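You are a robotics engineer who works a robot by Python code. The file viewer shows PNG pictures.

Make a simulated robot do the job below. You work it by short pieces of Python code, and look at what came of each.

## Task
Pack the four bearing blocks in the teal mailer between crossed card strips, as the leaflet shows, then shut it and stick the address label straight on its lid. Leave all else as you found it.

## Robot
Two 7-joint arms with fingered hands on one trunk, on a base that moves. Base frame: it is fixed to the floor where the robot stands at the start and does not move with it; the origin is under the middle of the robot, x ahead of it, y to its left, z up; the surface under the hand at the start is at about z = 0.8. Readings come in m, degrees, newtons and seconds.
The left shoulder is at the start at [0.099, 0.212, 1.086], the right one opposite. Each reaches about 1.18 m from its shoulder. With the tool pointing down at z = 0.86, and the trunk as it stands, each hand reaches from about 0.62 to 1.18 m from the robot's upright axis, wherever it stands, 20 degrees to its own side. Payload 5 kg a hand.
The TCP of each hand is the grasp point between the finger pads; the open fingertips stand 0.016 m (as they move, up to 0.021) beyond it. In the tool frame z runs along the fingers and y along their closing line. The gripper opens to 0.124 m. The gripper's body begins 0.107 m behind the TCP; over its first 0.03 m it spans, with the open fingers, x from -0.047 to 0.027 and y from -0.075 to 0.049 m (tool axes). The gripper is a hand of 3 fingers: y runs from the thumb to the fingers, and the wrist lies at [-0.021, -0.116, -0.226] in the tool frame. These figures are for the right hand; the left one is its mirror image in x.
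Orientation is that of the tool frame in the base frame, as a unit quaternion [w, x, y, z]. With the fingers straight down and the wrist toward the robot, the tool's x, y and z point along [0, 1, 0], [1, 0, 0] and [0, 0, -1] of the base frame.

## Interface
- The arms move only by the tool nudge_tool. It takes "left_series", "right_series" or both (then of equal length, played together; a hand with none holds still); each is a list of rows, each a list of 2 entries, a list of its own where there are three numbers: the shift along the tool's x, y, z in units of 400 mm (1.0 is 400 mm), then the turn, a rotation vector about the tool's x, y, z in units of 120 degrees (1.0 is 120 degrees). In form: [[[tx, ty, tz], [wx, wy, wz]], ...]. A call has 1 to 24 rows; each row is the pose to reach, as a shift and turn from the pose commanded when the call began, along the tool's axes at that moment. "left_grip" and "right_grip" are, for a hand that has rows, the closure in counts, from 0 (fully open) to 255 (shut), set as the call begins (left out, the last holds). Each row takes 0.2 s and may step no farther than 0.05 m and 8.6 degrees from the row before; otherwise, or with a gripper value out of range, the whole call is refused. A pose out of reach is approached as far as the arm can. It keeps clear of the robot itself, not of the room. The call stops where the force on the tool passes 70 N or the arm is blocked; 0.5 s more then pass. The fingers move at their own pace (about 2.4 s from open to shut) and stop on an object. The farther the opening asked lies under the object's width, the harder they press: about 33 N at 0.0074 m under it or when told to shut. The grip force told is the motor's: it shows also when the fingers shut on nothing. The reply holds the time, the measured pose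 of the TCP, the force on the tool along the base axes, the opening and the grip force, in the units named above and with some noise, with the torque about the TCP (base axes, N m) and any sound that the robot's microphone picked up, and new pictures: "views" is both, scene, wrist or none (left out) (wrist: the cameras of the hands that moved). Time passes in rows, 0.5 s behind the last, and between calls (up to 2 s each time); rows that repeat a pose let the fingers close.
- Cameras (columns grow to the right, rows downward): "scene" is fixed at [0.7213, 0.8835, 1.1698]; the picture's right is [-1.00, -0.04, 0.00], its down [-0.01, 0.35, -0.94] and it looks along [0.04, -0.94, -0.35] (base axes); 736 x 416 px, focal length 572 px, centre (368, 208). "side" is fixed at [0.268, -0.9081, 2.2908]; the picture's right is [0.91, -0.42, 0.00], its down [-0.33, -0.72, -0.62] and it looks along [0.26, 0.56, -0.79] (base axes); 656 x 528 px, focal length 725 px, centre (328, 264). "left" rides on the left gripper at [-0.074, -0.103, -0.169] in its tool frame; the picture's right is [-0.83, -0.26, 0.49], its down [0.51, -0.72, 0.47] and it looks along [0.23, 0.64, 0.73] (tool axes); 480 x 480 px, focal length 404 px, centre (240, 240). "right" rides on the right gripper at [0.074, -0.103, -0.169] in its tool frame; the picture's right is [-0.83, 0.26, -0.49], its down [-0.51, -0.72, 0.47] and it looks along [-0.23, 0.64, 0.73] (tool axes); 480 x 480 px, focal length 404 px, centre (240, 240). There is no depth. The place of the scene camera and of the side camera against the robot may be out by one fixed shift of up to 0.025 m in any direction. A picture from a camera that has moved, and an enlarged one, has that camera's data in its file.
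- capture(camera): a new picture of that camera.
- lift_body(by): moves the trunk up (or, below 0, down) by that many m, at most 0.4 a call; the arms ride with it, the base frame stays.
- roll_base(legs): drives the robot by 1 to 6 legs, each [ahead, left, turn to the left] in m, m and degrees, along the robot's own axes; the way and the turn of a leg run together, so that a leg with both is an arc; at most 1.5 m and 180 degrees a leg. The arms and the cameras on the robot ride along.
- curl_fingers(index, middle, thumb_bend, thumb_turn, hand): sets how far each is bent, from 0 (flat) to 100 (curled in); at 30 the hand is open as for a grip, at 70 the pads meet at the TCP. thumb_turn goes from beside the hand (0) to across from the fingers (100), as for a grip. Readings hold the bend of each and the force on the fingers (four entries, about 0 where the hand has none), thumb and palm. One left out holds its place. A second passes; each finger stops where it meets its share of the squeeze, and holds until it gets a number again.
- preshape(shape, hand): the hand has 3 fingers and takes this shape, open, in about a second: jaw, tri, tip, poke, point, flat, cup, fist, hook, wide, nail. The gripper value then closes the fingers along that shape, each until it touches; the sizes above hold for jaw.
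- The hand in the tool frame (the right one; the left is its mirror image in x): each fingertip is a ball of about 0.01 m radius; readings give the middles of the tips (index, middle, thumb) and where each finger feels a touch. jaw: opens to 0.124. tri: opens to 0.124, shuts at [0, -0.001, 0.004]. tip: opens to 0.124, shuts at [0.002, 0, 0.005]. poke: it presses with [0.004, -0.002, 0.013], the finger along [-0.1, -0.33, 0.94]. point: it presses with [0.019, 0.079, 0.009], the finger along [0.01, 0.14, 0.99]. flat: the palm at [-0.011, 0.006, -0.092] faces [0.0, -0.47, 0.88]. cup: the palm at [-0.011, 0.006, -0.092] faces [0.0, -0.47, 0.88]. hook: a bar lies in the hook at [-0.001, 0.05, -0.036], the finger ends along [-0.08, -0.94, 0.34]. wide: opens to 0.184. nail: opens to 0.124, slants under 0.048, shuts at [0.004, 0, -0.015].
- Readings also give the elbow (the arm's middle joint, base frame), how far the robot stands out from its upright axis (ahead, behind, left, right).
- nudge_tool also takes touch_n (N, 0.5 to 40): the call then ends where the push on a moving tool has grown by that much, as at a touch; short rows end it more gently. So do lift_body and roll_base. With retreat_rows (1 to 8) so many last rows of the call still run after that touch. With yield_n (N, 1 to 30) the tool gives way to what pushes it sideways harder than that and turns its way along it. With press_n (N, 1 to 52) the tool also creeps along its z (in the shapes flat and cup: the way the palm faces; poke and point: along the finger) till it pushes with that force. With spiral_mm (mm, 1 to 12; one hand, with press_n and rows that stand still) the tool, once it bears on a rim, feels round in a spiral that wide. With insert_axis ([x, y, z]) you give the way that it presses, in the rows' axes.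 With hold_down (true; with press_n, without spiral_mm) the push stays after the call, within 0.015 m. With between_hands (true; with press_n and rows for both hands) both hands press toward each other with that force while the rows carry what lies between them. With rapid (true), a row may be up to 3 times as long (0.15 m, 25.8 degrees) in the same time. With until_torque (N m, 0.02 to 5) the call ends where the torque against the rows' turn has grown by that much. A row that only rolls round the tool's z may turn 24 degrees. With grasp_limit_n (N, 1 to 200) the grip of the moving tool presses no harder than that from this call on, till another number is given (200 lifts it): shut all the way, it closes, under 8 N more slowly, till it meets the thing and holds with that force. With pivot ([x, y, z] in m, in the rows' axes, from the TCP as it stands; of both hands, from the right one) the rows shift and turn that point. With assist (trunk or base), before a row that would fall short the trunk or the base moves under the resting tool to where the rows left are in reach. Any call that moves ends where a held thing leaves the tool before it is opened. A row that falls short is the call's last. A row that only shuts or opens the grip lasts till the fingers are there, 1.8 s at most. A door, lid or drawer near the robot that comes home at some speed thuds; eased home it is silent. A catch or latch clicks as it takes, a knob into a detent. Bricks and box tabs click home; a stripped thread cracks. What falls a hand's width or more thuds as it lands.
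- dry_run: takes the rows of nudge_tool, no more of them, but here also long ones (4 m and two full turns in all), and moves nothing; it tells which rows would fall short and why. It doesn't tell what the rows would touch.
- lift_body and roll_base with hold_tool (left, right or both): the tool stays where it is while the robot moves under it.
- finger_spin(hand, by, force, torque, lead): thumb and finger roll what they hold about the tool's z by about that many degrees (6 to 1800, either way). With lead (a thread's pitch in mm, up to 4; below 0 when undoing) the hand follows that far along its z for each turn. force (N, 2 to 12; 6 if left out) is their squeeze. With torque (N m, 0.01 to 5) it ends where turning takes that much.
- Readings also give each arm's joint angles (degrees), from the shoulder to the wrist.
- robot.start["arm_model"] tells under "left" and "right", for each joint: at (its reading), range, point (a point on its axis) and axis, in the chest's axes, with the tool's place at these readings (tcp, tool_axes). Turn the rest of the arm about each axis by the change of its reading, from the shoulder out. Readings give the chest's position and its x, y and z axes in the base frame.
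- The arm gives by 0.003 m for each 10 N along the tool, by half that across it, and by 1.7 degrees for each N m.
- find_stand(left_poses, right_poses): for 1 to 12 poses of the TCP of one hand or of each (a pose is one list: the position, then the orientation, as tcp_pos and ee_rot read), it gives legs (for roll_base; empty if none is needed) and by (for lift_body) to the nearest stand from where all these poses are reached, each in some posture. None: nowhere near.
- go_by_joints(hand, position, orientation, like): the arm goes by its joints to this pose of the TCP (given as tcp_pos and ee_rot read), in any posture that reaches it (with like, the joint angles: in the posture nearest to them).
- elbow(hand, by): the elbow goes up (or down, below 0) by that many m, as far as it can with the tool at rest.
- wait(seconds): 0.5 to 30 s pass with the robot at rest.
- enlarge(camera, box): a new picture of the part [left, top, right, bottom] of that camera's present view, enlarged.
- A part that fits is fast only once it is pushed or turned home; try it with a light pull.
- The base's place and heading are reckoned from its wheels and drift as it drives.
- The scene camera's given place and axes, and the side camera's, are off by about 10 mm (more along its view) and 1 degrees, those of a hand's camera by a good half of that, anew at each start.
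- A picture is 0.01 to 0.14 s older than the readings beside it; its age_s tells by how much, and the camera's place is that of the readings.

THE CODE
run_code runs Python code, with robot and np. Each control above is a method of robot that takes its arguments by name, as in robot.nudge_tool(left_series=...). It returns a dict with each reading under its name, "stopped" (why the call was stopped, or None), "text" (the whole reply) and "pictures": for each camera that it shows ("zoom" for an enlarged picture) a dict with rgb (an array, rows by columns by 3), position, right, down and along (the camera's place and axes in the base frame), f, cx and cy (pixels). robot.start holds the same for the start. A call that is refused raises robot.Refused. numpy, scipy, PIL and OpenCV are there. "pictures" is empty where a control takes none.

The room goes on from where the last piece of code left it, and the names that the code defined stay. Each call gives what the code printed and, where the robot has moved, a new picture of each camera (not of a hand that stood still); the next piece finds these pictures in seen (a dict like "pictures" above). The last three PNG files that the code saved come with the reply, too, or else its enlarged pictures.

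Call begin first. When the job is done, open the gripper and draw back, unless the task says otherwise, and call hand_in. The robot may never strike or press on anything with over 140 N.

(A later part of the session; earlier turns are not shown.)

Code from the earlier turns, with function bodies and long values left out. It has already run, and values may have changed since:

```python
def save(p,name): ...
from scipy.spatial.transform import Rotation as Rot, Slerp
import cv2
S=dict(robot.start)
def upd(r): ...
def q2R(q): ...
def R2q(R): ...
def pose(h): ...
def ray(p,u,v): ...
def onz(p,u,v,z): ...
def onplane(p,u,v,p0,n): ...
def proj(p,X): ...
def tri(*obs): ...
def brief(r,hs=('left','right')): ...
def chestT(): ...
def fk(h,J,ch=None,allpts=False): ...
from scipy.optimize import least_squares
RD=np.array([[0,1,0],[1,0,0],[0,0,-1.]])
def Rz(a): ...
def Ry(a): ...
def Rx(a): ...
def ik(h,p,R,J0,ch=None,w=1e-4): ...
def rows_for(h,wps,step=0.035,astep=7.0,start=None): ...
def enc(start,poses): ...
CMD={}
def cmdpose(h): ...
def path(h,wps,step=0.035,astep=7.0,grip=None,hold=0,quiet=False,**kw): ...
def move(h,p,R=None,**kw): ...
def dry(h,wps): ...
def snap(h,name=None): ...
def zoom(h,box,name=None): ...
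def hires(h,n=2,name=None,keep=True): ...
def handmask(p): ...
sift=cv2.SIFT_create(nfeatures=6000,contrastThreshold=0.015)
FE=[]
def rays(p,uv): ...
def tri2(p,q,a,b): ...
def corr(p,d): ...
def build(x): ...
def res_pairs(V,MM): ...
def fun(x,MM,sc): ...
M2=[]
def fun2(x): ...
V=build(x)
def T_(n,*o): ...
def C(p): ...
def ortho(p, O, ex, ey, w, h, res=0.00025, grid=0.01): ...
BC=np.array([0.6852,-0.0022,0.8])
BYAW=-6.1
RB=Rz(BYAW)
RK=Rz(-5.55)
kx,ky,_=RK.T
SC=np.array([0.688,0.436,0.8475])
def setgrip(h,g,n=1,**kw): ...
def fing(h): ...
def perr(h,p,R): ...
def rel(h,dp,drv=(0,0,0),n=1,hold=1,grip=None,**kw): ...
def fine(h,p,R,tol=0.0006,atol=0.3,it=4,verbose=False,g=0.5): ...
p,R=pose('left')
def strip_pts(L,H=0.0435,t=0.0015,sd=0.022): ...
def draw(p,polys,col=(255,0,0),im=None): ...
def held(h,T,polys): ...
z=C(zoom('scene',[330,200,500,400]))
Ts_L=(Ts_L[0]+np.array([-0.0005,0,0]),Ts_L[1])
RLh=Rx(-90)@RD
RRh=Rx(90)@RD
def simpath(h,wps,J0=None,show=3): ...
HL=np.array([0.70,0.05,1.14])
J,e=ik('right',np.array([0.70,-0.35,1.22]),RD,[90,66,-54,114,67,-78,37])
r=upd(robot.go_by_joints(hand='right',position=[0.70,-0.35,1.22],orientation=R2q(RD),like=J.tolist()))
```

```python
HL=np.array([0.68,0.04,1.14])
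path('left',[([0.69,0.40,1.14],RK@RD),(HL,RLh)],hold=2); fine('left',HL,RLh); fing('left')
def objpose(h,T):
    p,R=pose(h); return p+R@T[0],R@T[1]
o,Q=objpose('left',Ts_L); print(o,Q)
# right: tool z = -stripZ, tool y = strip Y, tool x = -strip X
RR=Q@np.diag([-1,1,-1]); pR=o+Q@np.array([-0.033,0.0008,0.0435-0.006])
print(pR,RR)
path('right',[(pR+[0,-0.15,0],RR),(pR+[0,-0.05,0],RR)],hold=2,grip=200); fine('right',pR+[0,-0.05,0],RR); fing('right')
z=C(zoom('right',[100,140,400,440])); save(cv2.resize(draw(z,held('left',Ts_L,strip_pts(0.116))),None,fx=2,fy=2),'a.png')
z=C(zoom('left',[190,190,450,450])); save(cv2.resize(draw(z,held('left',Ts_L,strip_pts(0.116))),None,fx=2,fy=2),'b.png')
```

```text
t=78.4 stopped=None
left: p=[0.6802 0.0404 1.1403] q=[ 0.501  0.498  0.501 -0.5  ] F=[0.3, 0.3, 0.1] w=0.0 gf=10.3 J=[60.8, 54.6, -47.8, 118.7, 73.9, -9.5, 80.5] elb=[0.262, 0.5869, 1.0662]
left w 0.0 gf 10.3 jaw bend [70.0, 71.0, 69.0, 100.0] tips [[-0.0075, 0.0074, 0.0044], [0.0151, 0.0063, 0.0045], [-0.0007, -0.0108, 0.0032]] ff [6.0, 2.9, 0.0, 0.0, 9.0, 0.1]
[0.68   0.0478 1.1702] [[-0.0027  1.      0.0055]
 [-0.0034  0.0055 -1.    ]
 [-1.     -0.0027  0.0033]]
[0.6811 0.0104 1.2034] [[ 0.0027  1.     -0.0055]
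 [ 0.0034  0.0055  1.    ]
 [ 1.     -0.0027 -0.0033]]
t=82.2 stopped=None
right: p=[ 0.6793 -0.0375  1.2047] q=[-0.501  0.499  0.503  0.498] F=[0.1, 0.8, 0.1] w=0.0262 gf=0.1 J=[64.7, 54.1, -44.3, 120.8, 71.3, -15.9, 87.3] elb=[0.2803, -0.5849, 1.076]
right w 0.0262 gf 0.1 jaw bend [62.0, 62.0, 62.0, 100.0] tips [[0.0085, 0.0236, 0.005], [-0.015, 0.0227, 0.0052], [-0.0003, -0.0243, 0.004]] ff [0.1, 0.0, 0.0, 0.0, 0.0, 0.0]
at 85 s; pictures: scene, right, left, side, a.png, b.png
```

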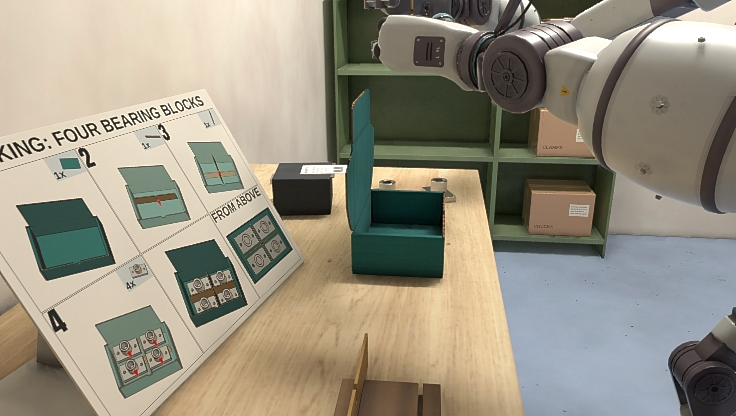

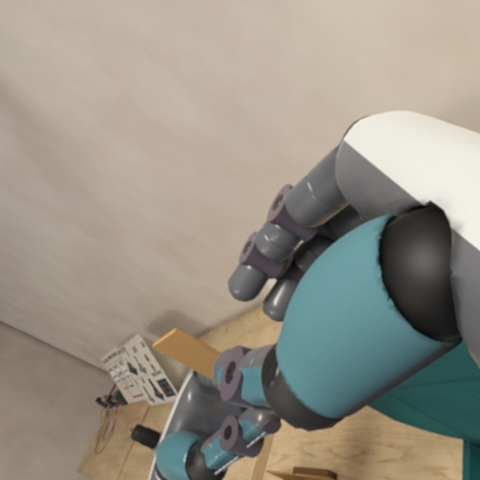

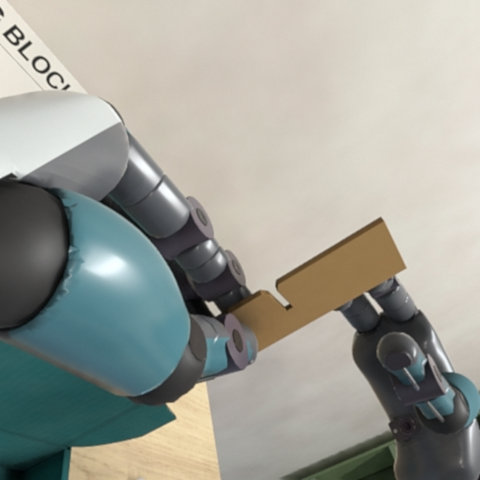

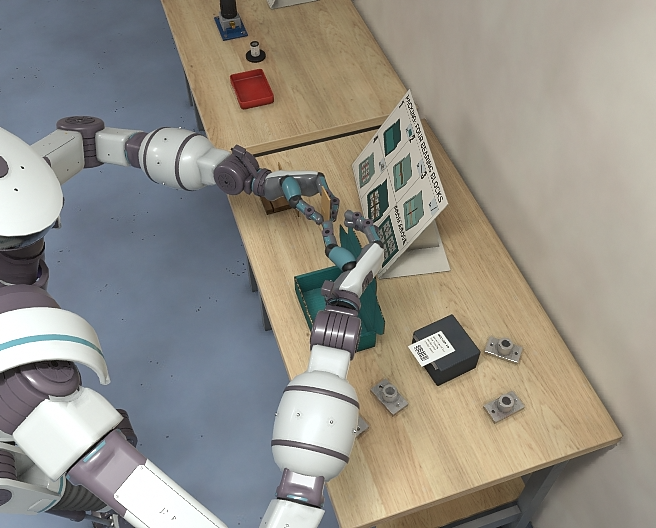

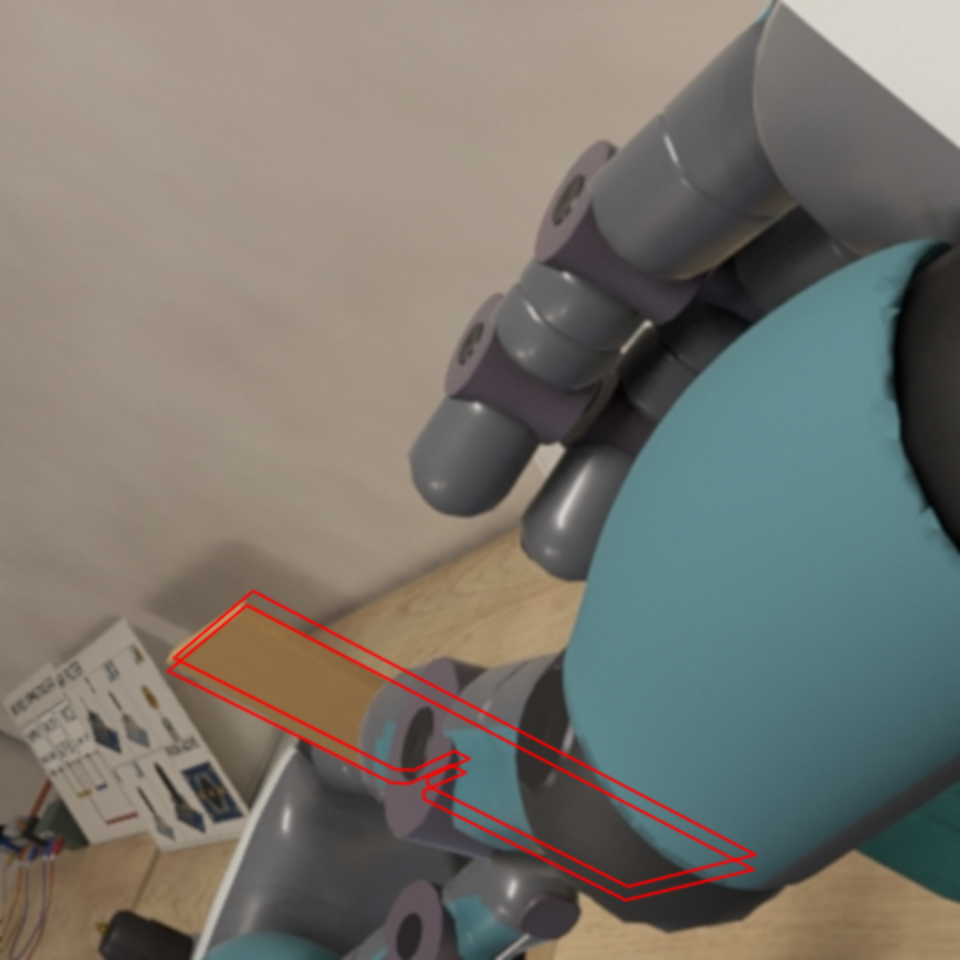

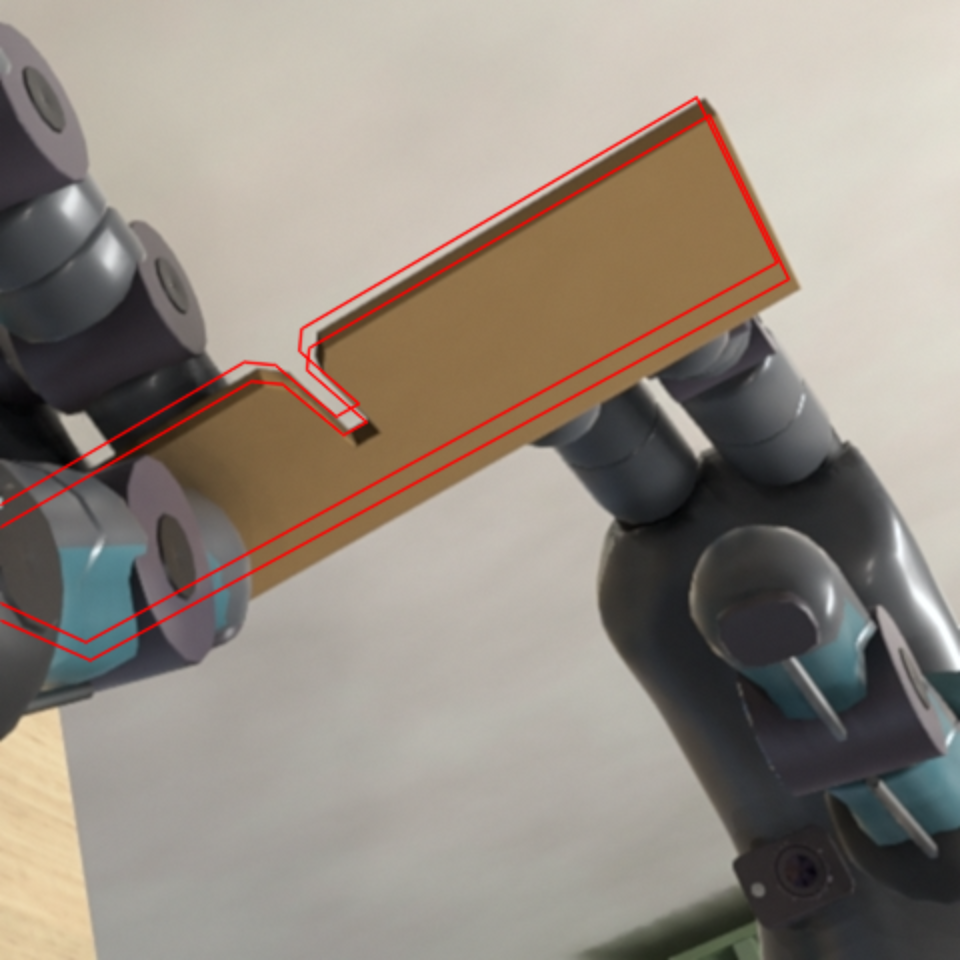

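```python
pR=pR+np.array([-0.0007,0,0])
move('right',pR,RR,step=0.008,hold=2,touch_n=3); print(fine('right',pR,RR))
zoom('left',[190,190,450,450],'a.png')
r=setgrip('right',255,grasp_limit_n=12); brief(r); fing('right'); fing('left')
o,Q=objpose('left',Ts_L); p,R=pose('right'); Ts_R=(R.T@(o-p),R.T@Q); print(Ts_R)
z=C(zoom('left',[190,190,450,450])); save(cv2.resize(draw(z,held('left',Ts_L,strip_pts(0.116))),None,fx=2,fy=2),'b.png')
```

```text
t=87.6 stopped=None
right: p=[0.6819 0.0077 1.2031] q=[-0.5    0.499  0.503  0.497] F=[0.7, -0.3, -0.2] w=0.0262 gf=0.0 J=[62.5, 46.1, -41.0, 120.9, 60.2, -22.2, 93.8] elb=[0.3036, -0.5401, 1.0321]
[-0.0001 -0.0002  0.0005]
t=90.7 stopped=None
left: p=[0.6803 0.0405 1.1406] q=[ 0.501  0.497  0.501 -0.501] F=[1.2, -0.5, 0.0] w=0.0 gf=9.8 J=[60.7, 54.6, -47.7, 118.7, 73.8, -9.6, 80.6] elb=[0.2608, 0.5847, 1.0639]
right: p=[0.6802 0.0106 1.2031] q=[-0.501  0.5    0.502  0.496] F=[-0.4, 0.0, -0.5] w=0.0 gf=11.7 J=[62.4, 45.7, -40.9, 120.9, 59.7, -22.6, 94.1] elb=[0.3044, -0.5368, 1.0304]
right w 0.0 gf 11.7 jaw bend [70.0, 70.0, 70.0, 100.0] tips [[0.0083, 0.0082, 0.0054], [-0.0155, 0.009, 0.0034], [0.0005, -0.0096, 0.0028]] ff [5.9, 2.1, 0.0, 0.1, 8.7, 0.0]
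left w 0.0 gf 9.8 jaw bend [70.0, 71.0, 69.0, 100.0] tips [[-0.0075, 0.0074, 0.0044], [0.0149, 0.0072, 0.0035], [-0.0015, -0.012, 0.0034]] ff [6.0, 2.6, 0.1, 0.0, 8.0, 0.1]
(array([-0.0324,  0.0003,  0.0375]), array([[-1.    , -0.0017,  0.0003],
       [-0.0017,  1.    , -0.0015],
       [-0.0003, -0.0015, -1.    ]]))
at 91 s; pictures: scene, right, side, a.png, b.png
```

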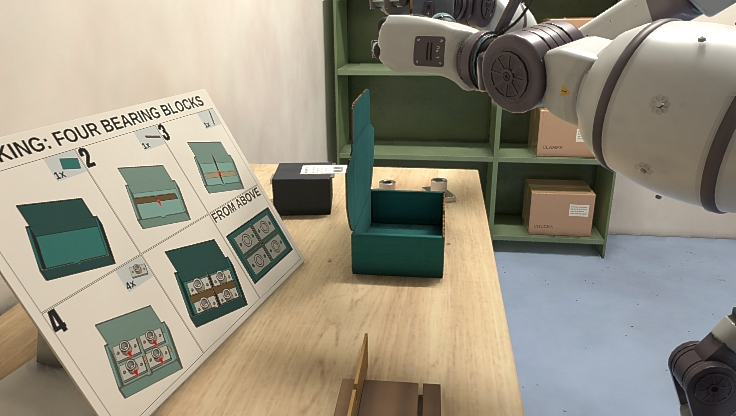

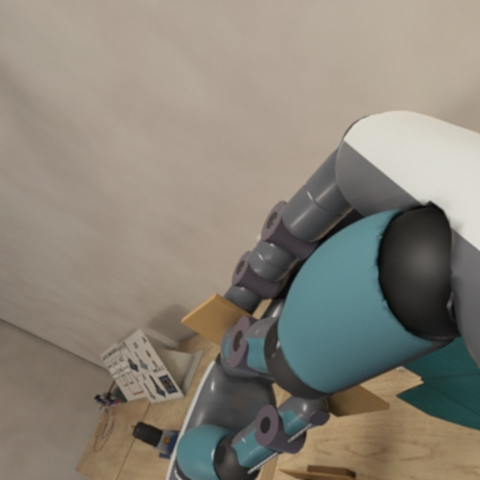

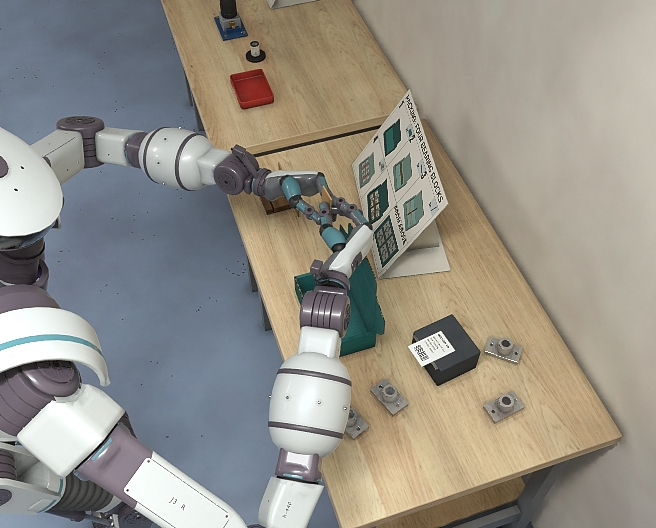

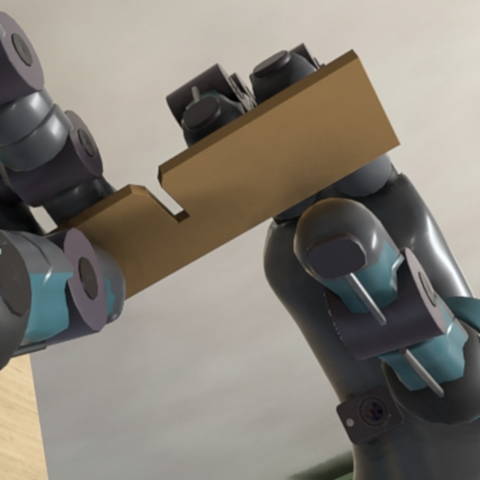

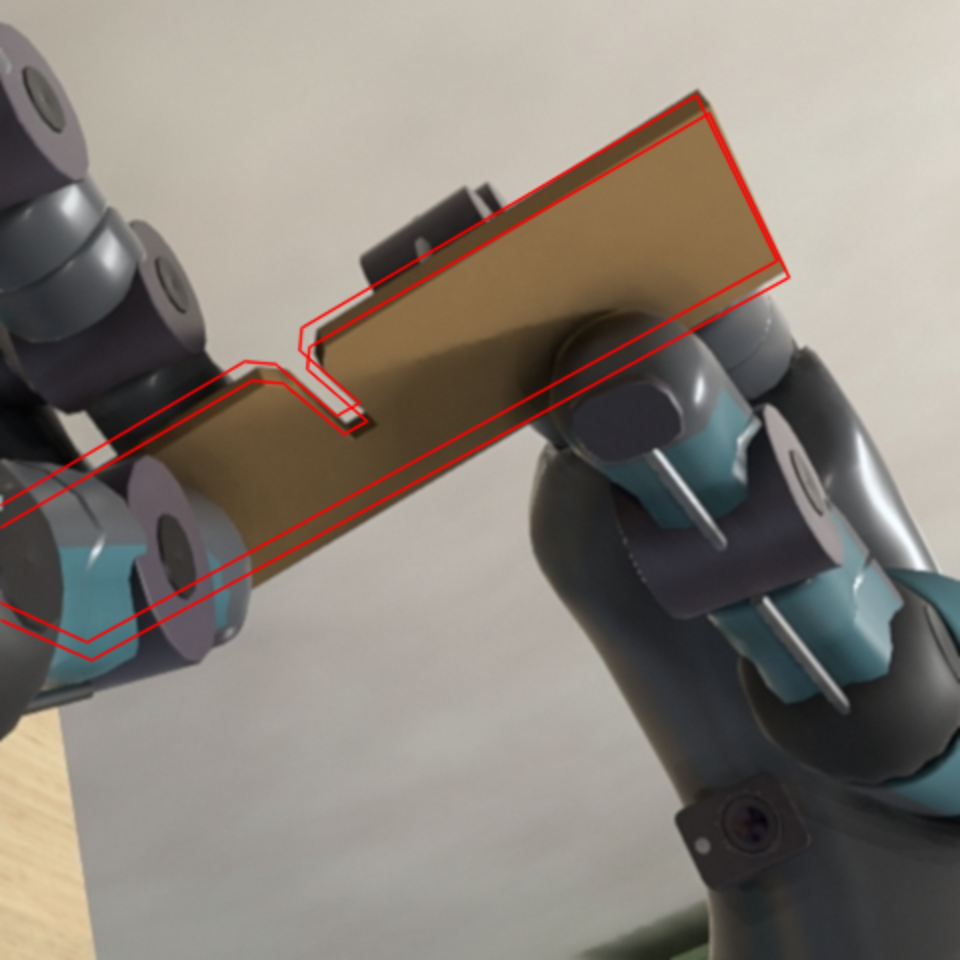

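```python
setgrip('left',200); fing('left'); fing('right')
p,R=pose('left'); move('left',p+[0,0.04,0],R,step=0.01)
move('left',p+[0,0.05,-0.04],R,hold=2); fing('right')
z=C(zoom('left',[220,140,480,400])); ZA=z; PA=pose('right'); save(cv2.resize(draw(z,held('right',Ts_R,strip_pts(0.116))),None,fx=2,fy=2),'a.png')
z=C(zoom('right',[160,230,410,480])); ZB=z; save(cv2.resize(draw(z,held('right',Ts_R,strip_pts(0.116))),None,fx=2,fy=2),'b.png')
```

```text
left w 0.0265 gf 0.0 jaw bend [61.0, 62.0, 61.0, 100.0] tips [[-0.0082, 0.0229, 0.0055], [0.0154, 0.0235, 0.0046], [0.0, -0.025, 0.0028]] ff [0.1, 0.0, 0.0, 0.1, 0.0, 0.0]
right w 0.0 gf 11.8 jaw bend [70.0, 70.0, 70.0, 100.0] tips [[0.0083, 0.0082, 0.0054], [-0.0155, 0.009, 0.0034], [0.0005, -0.0096, 0.0028]] ff [6.8, 3.5, 0.0, 0.0, 10.3, 0.1]
t=93.6 stopped=None
left: p=[0.6804 0.0792 1.1414] q=[ 0.501  0.498  0.501 -0.5  ] F=[0.0, -0.1, 0.4] w=0.0264 gf=0.1 J=[58.1, 58.0, -44.5, 117.8, 101.5, -9.7, 54.1] elb=[0.2361, 0.6037, 1.0758]
t=94.5 stopped=None
left: p=[0.6798 0.0911 1.103 ] q=[ 0.501  0.498  0.501 -0.5  ] F=[0.7, -0.5, 0.4] w=0.0264 gf=0.0 J=[48.6, 53.9, -35.7, 115.4, 108.8, -14.3, 41.0] elb=[0.2151, 0.5867, 1.0253]
right w 0.0 gf 12.2 jaw bend [70.0, 70.0, 70.0, 100.0] tips [[0.0088, 0.0083, 0.0038], [-0.0151, 0.0089, 0.0048], [0.0005, -0.0096, 0.0028]] ff [7.2, 3.5, 0.0, 0.0, 10.6, 0.0]
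at 95 s; pictures: scene, left, side, a.png, b.png
```

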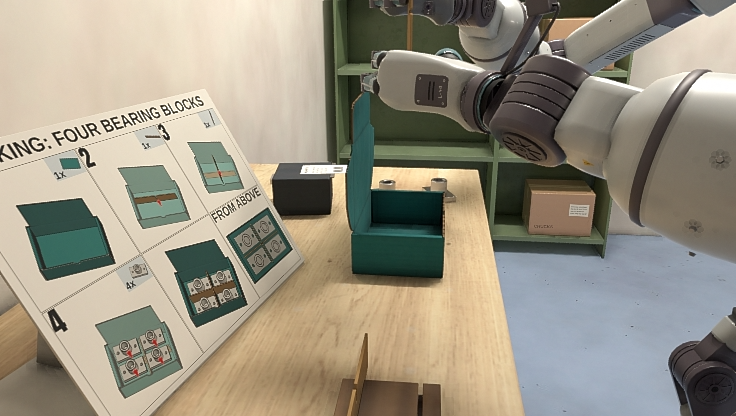

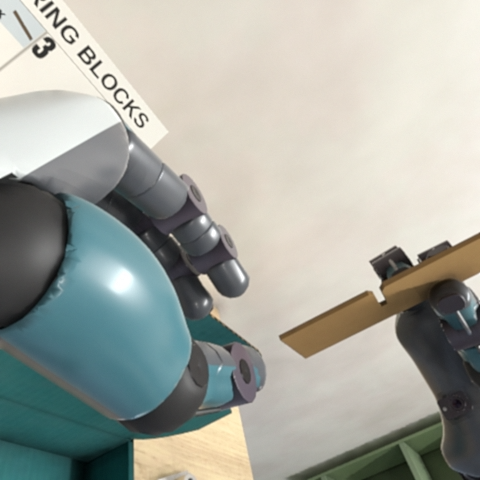

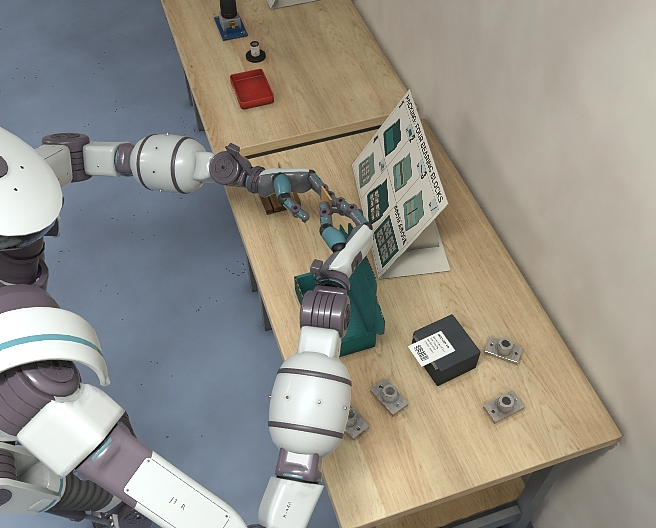

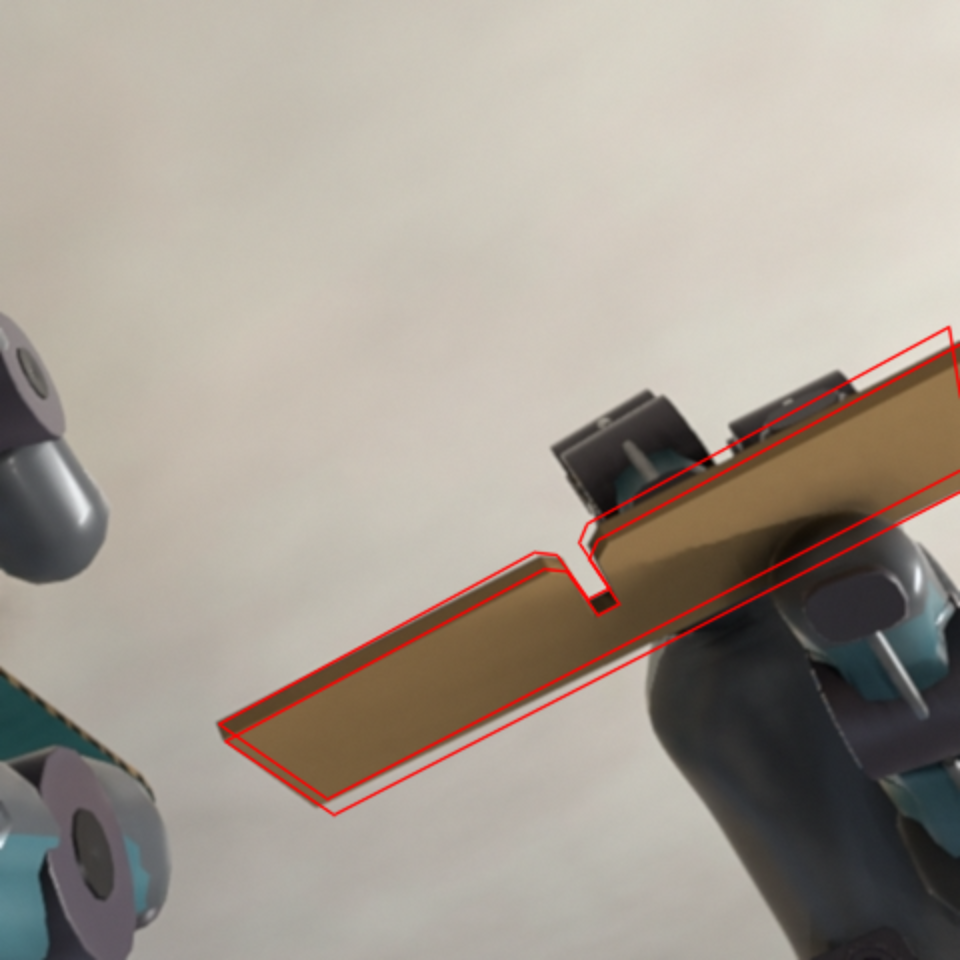

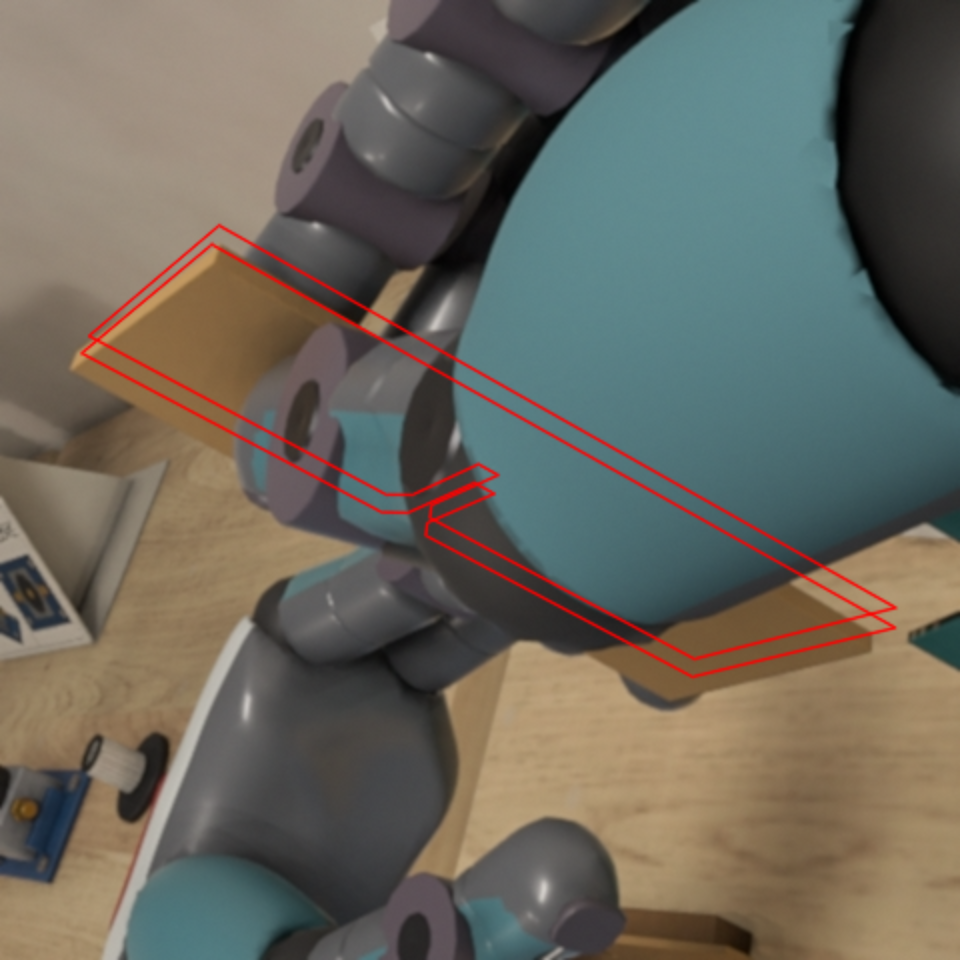

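```python
p,R=pose('left'); 
path('left',[([0.68,0.15,1.15],R),([0.72,0.42,1.12],RK@RD)],grip=212)
RRb=Rz(BYAW+90)@RD
path('right',[([0.68,-0.10,1.20],RR),([0.66,-0.25,1.18],RRb)]); fing('right')
LC=SC+kx*0.060
pL=LC+ky*0.026+kx*0.001+[0,0,-0.006]
move('left',pL+[0,0,0.04],RK@RD,hold=2); fine('left',pL+[0,0,0.04],RK@RD); fing('left')
z=C(hires('left',2,keep=False)); save(draw(z,[LC+P@(RK@RD).T for P in strip_pts(0.184)]),'a.png')
```

```text
t=98.2 stopped=None
left: p=[0.7202 0.4212 1.1216] q=[-0.001  0.74   0.673 -0.001] F=[0.6, 0.3, 0.7] w=0.0191 gf=0.0 J=[80.8, 69.2, -42.7, 107.7, 67.7, -76.1, 26.7] elb=[0.2362, 0.65, 1.2068]
t=102.8 stopped=None
right: p=[ 0.6585 -0.2488  1.1794] q=[-0.001  0.052  0.999  0.   ] F=[-0.8, -0.8, -0.4] w=0.0005 gf=11.8 J=[86.6, 51.5, -37.2, 101.3, 103.6, -94.8, -36.7] elb=[0.3541, -0.572, 1.1691]
right w 0.0005 gf 11.8 jaw bend [70.0, 70.0, 70.0, 100.0] tips [[0.0088, 0.0083, 0.0038], [-0.0148, 0.009, 0.0041], [0.0009, -0.0098, 0.0029]] ff [7.2, 3.4, 0.1, 0.0, 10.6, 0.1]
t=104.9 stopped=None
left: p=[0.7506 0.4546 0.8819] q=[-0.001  0.74   0.673 -0.001] F=[-0.6, 0.0, 0.7] w=0.0191 gf=0.1 J=[66.0, 66.6, -51.1, 96.8, 58.0, -52.4, 24.5] elb=[0.2229, 0.6398, 1.144]
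left w 0.0191 gf 0.1 jaw bend [63.0, 63.0, 64.0, 100.0] tips [[-0.0079, 0.0204, 0.0056], [0.0152, 0.0196, 0.0039], [-0.0001, -0.0225, 0.0036]] ff [0.1, 0.0, 0.0, 0.0, 0.1, 0.1]
at 108 s; pictures: scene, right, left, side, a.png
```

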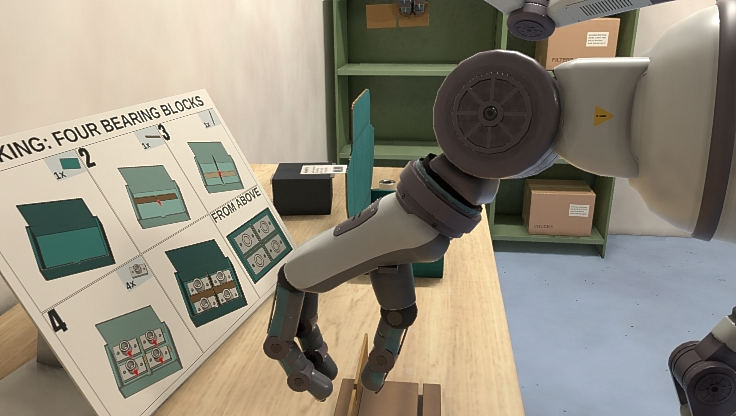

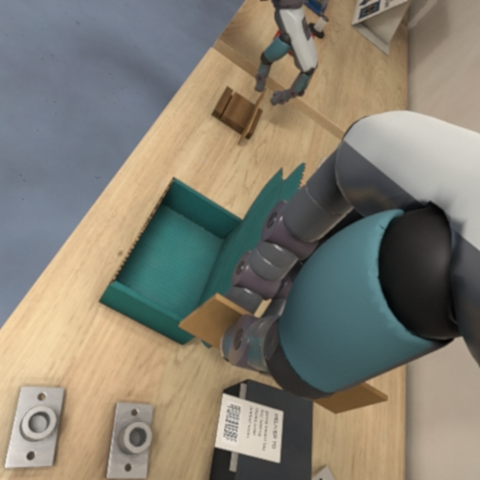

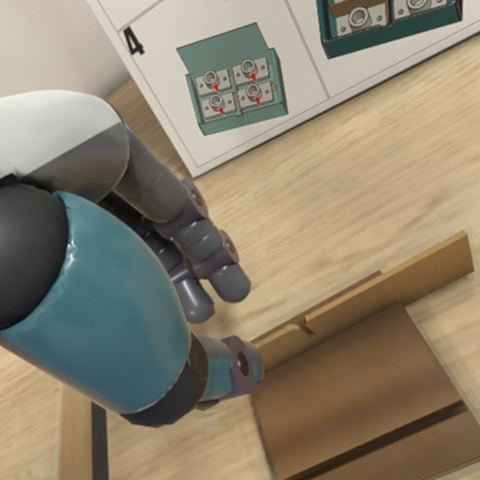

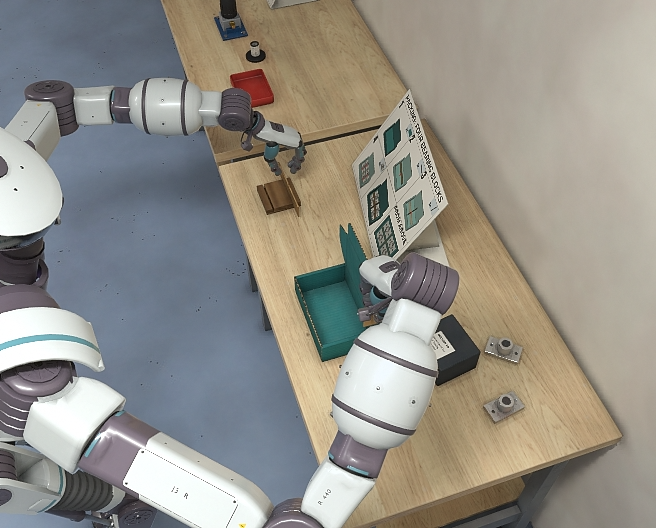

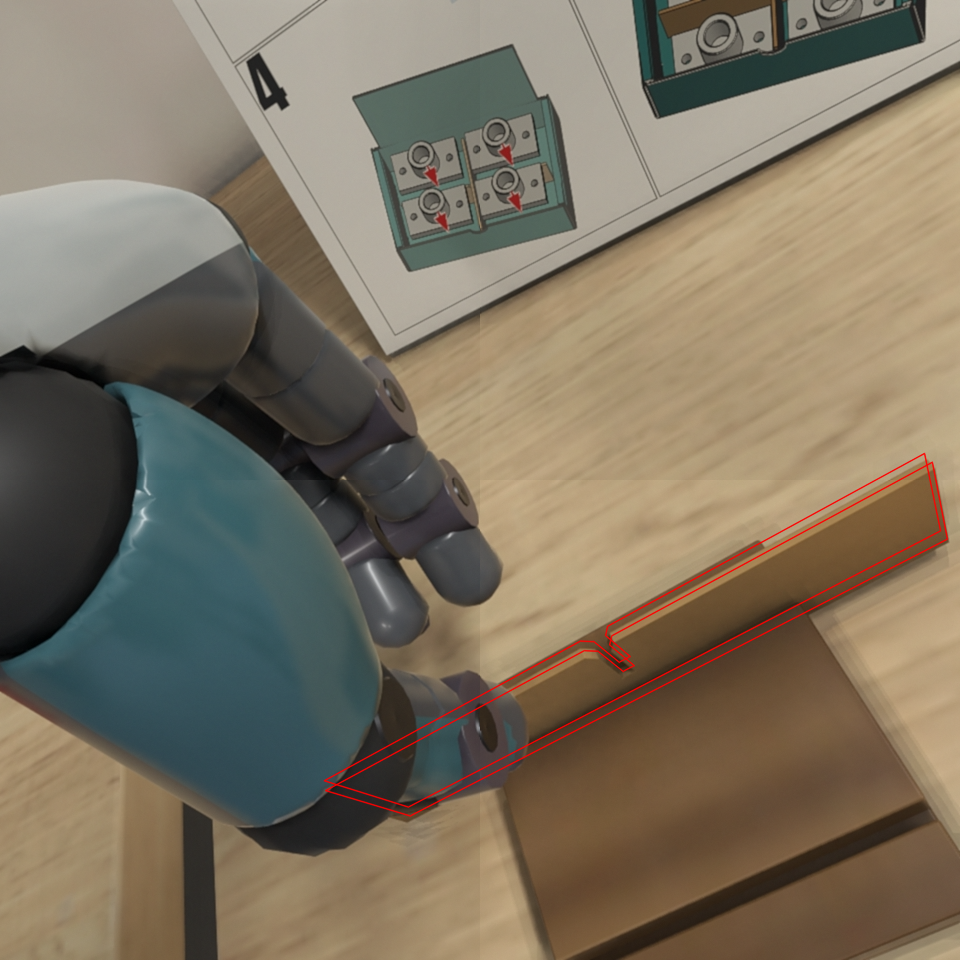

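```python
MAPX=[];MAPD=[];MAPV=[]
from scipy.spatial import cKDTree
trees=[cKDTree(f[0]) for f in FE]
for (i,j,a,b,_) in M2:
    X,e,s_,t_=tri2(V[i],V[j],a,b)
    ang=np.degrees(np.arccos((rays(V[i],a)*rays(V[j],b)).sum(1)))
    ok=(e<0.0006)&(ang>12)
    loc=(X-BC)@RB; ok&=~((abs(loc[:,0])<0.09)&(abs(loc[:,1])<0.17)&(X[:,2]>0.803))
    ok&=(abs(X[:,2]-0.7997)<0.0025)|((X[:,0]>0.88)&(X[:,1]>0)&(X[:,2]>0.8))
    for vi,pts in((i,a),(j,b)):
        if ok.any():
            idx=trees[vi].query(pts[ok])[1]; MAPX.append(X[ok]); MAPD.append(FE[vi][1][idx])
MAPX=np.vstack(MAPX);MAPD=np.vstack(MAPD); print(len(MAPX))
def localise(p):
    g=cv2.cvtColor(p['rgb'],cv2.COLOR_RGB2GRAY); k,d=sift.detectAndCompute(g,handmask(p)); d=np.sqrt(d/d.sum(1,keepdims=True)).astype(np.float32)
    uv=np.array([x.pt for x in k])+0.5
    dep=(MAPX-p['position'])@p['along']; pr=proj(p,MAPX); t=cKDTree(uv); A=[];B=[]
    for m in np.where((dep>0.05)&(pr>0).all(1)&(pr<960).all(1))[0]:
        c=t.query_ball_point(pr[m],15)
        if c:
            dd=np.linalg.norm(d[c]-MAPD[m],axis=1)
            if dd.min()<0.4: A.append(MAPX[m]);B.append(uv[c[int(dd.argmin())]])
    A=np.array(A);B=np.array(B)
    f=lambda x: np.r_[(proj(corr(p,x),A)-B).ravel(),x[:3]/0.002,x[3:]/0.004]
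    s=least_squares(f,np.zeros(6),loss='cauchy',f_scale=0.7,x_scale=0.002); q=corr(p,s.x)
    r=np.linalg.norm(proj(q,A)-B,axis=1)
    R0=np.array([p['right'],p['down'],p['along']]).T;R1=np.array([q['right'],q['down'],q['along']]).T
    dR=R1@R0.T; tcp=q['position']+dR@(p['tcp'][0]-p['position'])
    print('n',len(A),'inl',(r<1).sum(),'tcp true-read mm',(tcp-p['tcp'][0])*1000,'rot deg',np.degrees(Rot.from_matrix(dR).as_rotvec()))
    return q
q=localise(z)
save(draw(q,[LC+P@(RK@RD).T for P in strip_pts(0.184)])[400:900,460:960],'a.png')
z=C(zoom('scene',[300,310,480,416])); save(draw(z,[LC+P@(RK@RD).T for P in strip_pts(0.184)]),'b.png')
```

```text
4534
n 819 inl 722 tcp true-read mm [ 0.7557 -0.3149 -0.1647] rot deg [-0.0374 -0.0242 -0.007 ]
at 108 s; pictures: a.png, b.png
```

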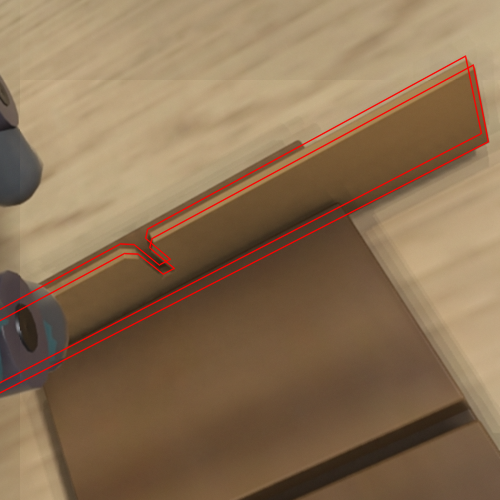

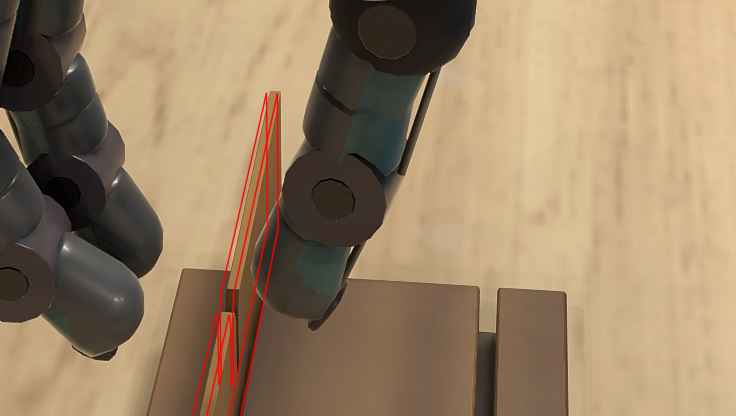

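```python
LC=LC-kx*0.001
pL=LC+ky*0.026+kx*0.0003+[0,0,-0.005]
move('left',pL,RK@RD,step=0.008,hold=2,touch_n=4); print(fine('left',pL,RK@RD))
r=setgrip('left',255,grasp_limit_n=10); brief(r,('left',)); fing('left')
p,R=pose('left'); Tl_L=(R.T@(LC-p-[0.0008,0,0]), R.T@(RK@RD)); print(Tl_L)
move('left',p+[0,0,0.03],R,step=0.006,touch_n=6)
move('left',p+[0,0,0.13],R,hold=2); fing('left')
z=C(zoom('left',[200,140,480,420])); save(cv2.resize(draw(z,held('left',Tl_L,strip_pts(0.184))),None,fx=2,fy=2),'a.png')
z=C(zoom('scene',[260,190,450,380])); save(cv2.resize(draw(z,held('left',Tl_L,strip_pts(0.184))),None,fx=1.5,fy=1.5),'b.png'); ZS=z
```

```text
t=109.8 stopped=None
left: p=[0.7499 0.4577 0.8438] q=[-0.001  0.74   0.673  0.   ] F=[-0.2, -0.2, -0.7] w=0.0191 gf=0.0 J=[63.4, 65.4, -51.5, 95.0, 56.0, -49.2, 24.7] elb=[0.2205, 0.6335, 1.1291]
[0.0011 0.0006 0.0006]
t=114.1 stopped=None
left: p=[0.7486 0.4557 0.8418] q=[0.    0.739 0.673 0.   ] F=[0.1, 1.1, -0.1] w=0.0 gf=10.0 J=[63.3, 65.4, -51.5, 95.0, 55.9, -49.2, 24.9] elb=[0.2226, 0.6349, 1.1288]
left w 0.0 gf 10.0 jaw bend [70.0, 70.0, 69.0, 100.0] tips [[-0.009, 0.0075, 0.0054], [0.0156, 0.0087, 0.004], [-0.0011, -0.0109, 0.0031]] ff [6.9, 2.1, 0.0, 0.0, 8.8, 0.0]
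(array([-0.0255, -0.0003, -0.0057]), array([[ 1.    , -0.0034,  0.    ],
       [ 0.0034,  1.    ,  0.    ],
       [ 0.    ,  0.    ,  1.    ]]))
t=115.9 stopped=None
left: p=[0.7492 0.4563 0.8722] q=[-0.001  0.742  0.67   0.   ] F=[0.0, 0.1, 0.5] w=0.0 gf=10.1 J=[64.6, 66.5, -50.4, 96.6, 57.7, -51.4, 23.9] elb=[0.2184, 0.6387, 1.1382]
t=117.0 stopped=None
left: p=[0.748  0.4572 0.9709] q=[0.001 0.742 0.67  0.002] F=[0.4, -0.2, 0.5] w=0.0 gf=10.2 J=[71.2, 69.2, -48.7, 100.7, 62.8, -59.3, 23.5] elb=[0.2216, 0.6511, 1.1728]
left w 0.0 gf 10.2 jaw bend [70.0, 70.0, 69.0, 100.0] tips [[-0.0081, 0.0078, 0.0048], [0.0156, 0.0087, 0.004], [0.0004, -0.0101, 0.0029]] ff [6.4, 2.9, 0.0, 0.1, 9.2, 0.2]
at 117 s; pictures: scene, left, side, a.png, b.png
```

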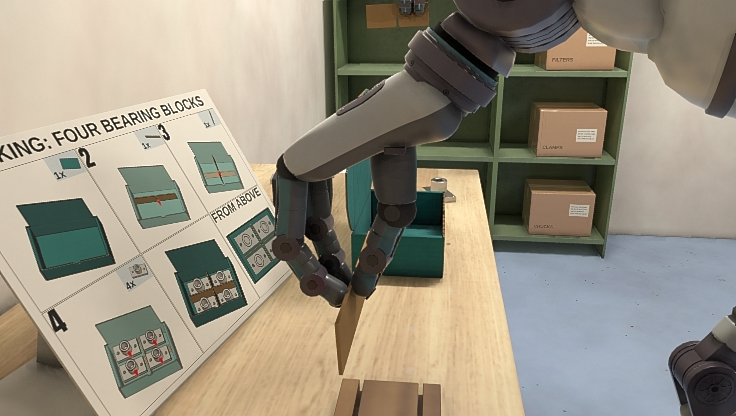

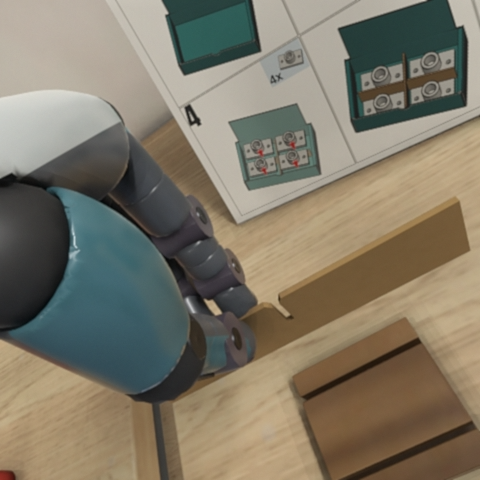

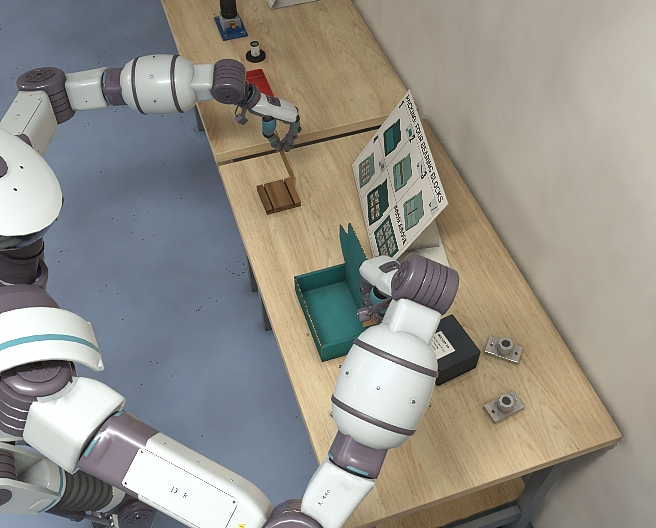

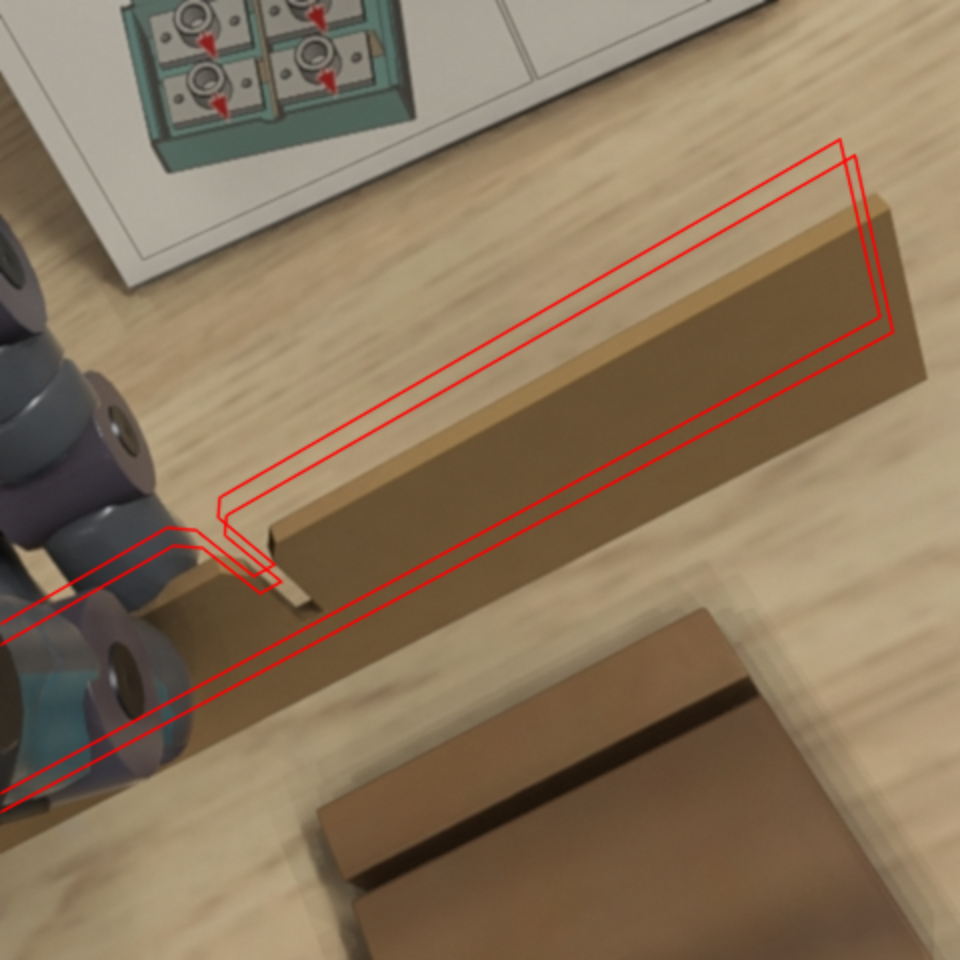

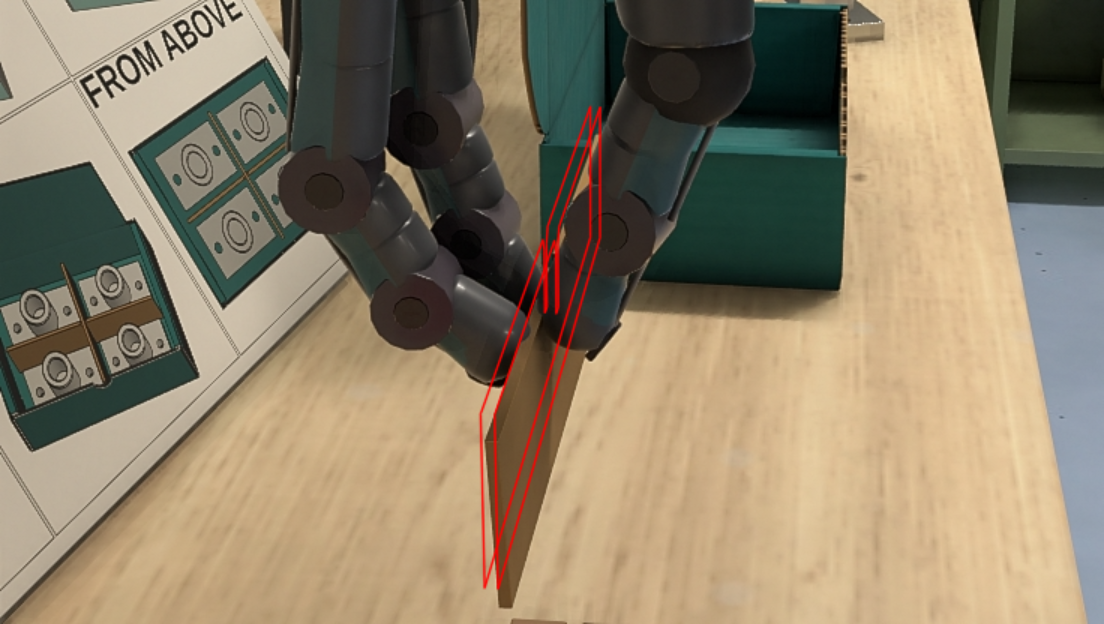

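```python
def fitpose(o0,Q0,obs,prior=(0.01,0.2)):
    # obs: (view, model point, u, v)
    def f(x):
        o=o0+x[:3];Q=Rot.from_rotvec(x[3:]).as_matrix()@Q0; r=[]
        for p,m,u,v in obs:
            X=o+Q@np.array(m,float); d=(X-p['position'])@p['along']
            r+=list((proj(p,X)-[u,v])*d/p['f']*1000)
        return np.r_[r,0.3*x[:3]/prior[0],0.3*x[3:]/prior[1]]
    s=least_squares(f,np.zeros(6),x_scale=0.01); x=s.x
    print('fit shift mm',x[:3]*1000,'rot deg',np.degrees(x[3:]),'res mm',s.fun[:-6].round(1))
    return o0+x[:3],Rot.from_rotvec(x[3:]).as_matrix()@Q0
def totool(h,o,Q):
    p,R=pose(h); return (R.T@(o-p),R.T@Q)
zl=C(zoom('left',[200,140,480,420]))
t=0.0015;H=0.0435;L=0.092
obs=[(zl,(-L,t,0),878/2,193/2),(zl,(-L,-t,0),890/2,208/2),(zl,(-L,-t,H),927/2,378/2),(zl,(-0.0018,-t,0.022),322/2,607/2),(zl,(-0.0042,t,0),271/2,527/2),
 (ZS,(L,t,0),486/1.5,440/1.5),(ZS,(L,-t,0),498/1.5,441/1.5),(ZS,(L,t,H),499/1.5,608/1.5),(ZS,(L,-t,H),511/1.5,608/1.5)]
o,Q=fitpose(*objpose('left',Tl_L),obs); Tl_L=totool('left',o,Q); print(Tl_L)
save(cv2.resize(draw(zl,held('left',Tl_L,strip_pts(0.184))),None,fx=2,fy=2),'a.png')
zr=C(zoom('side',[240,140,320,225])); save(zr,'b.png')
for uv in[(345,380),(440,384),(408,383),(363,381)]: pass
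z=C(zoom('scene',[300,310,480,416])); save(z,'c.png')
```

```text
fit shift mm [-1.5831 -2.1705 -8.8013] rot deg [ 1.3425  2.1776 -0.4147] res mm [ 0.1 -0.4  0.5 -0.3 -0.1  0.4  0.1  0.3 -0.6 -0.6  0.1 -0.5  0.5 -0.6 -0.4  0.8 -0.1  0.9]
(array([-0.0279, -0.0017,  0.0031]), array([[ 0.9998, -0.0104,  0.0196],
       [ 0.0112,  0.9991, -0.0401],
       [-0.0191,  0.0403,  0.999 ]]))
at 117 s; pictures: a.png, b.png, c.png
```

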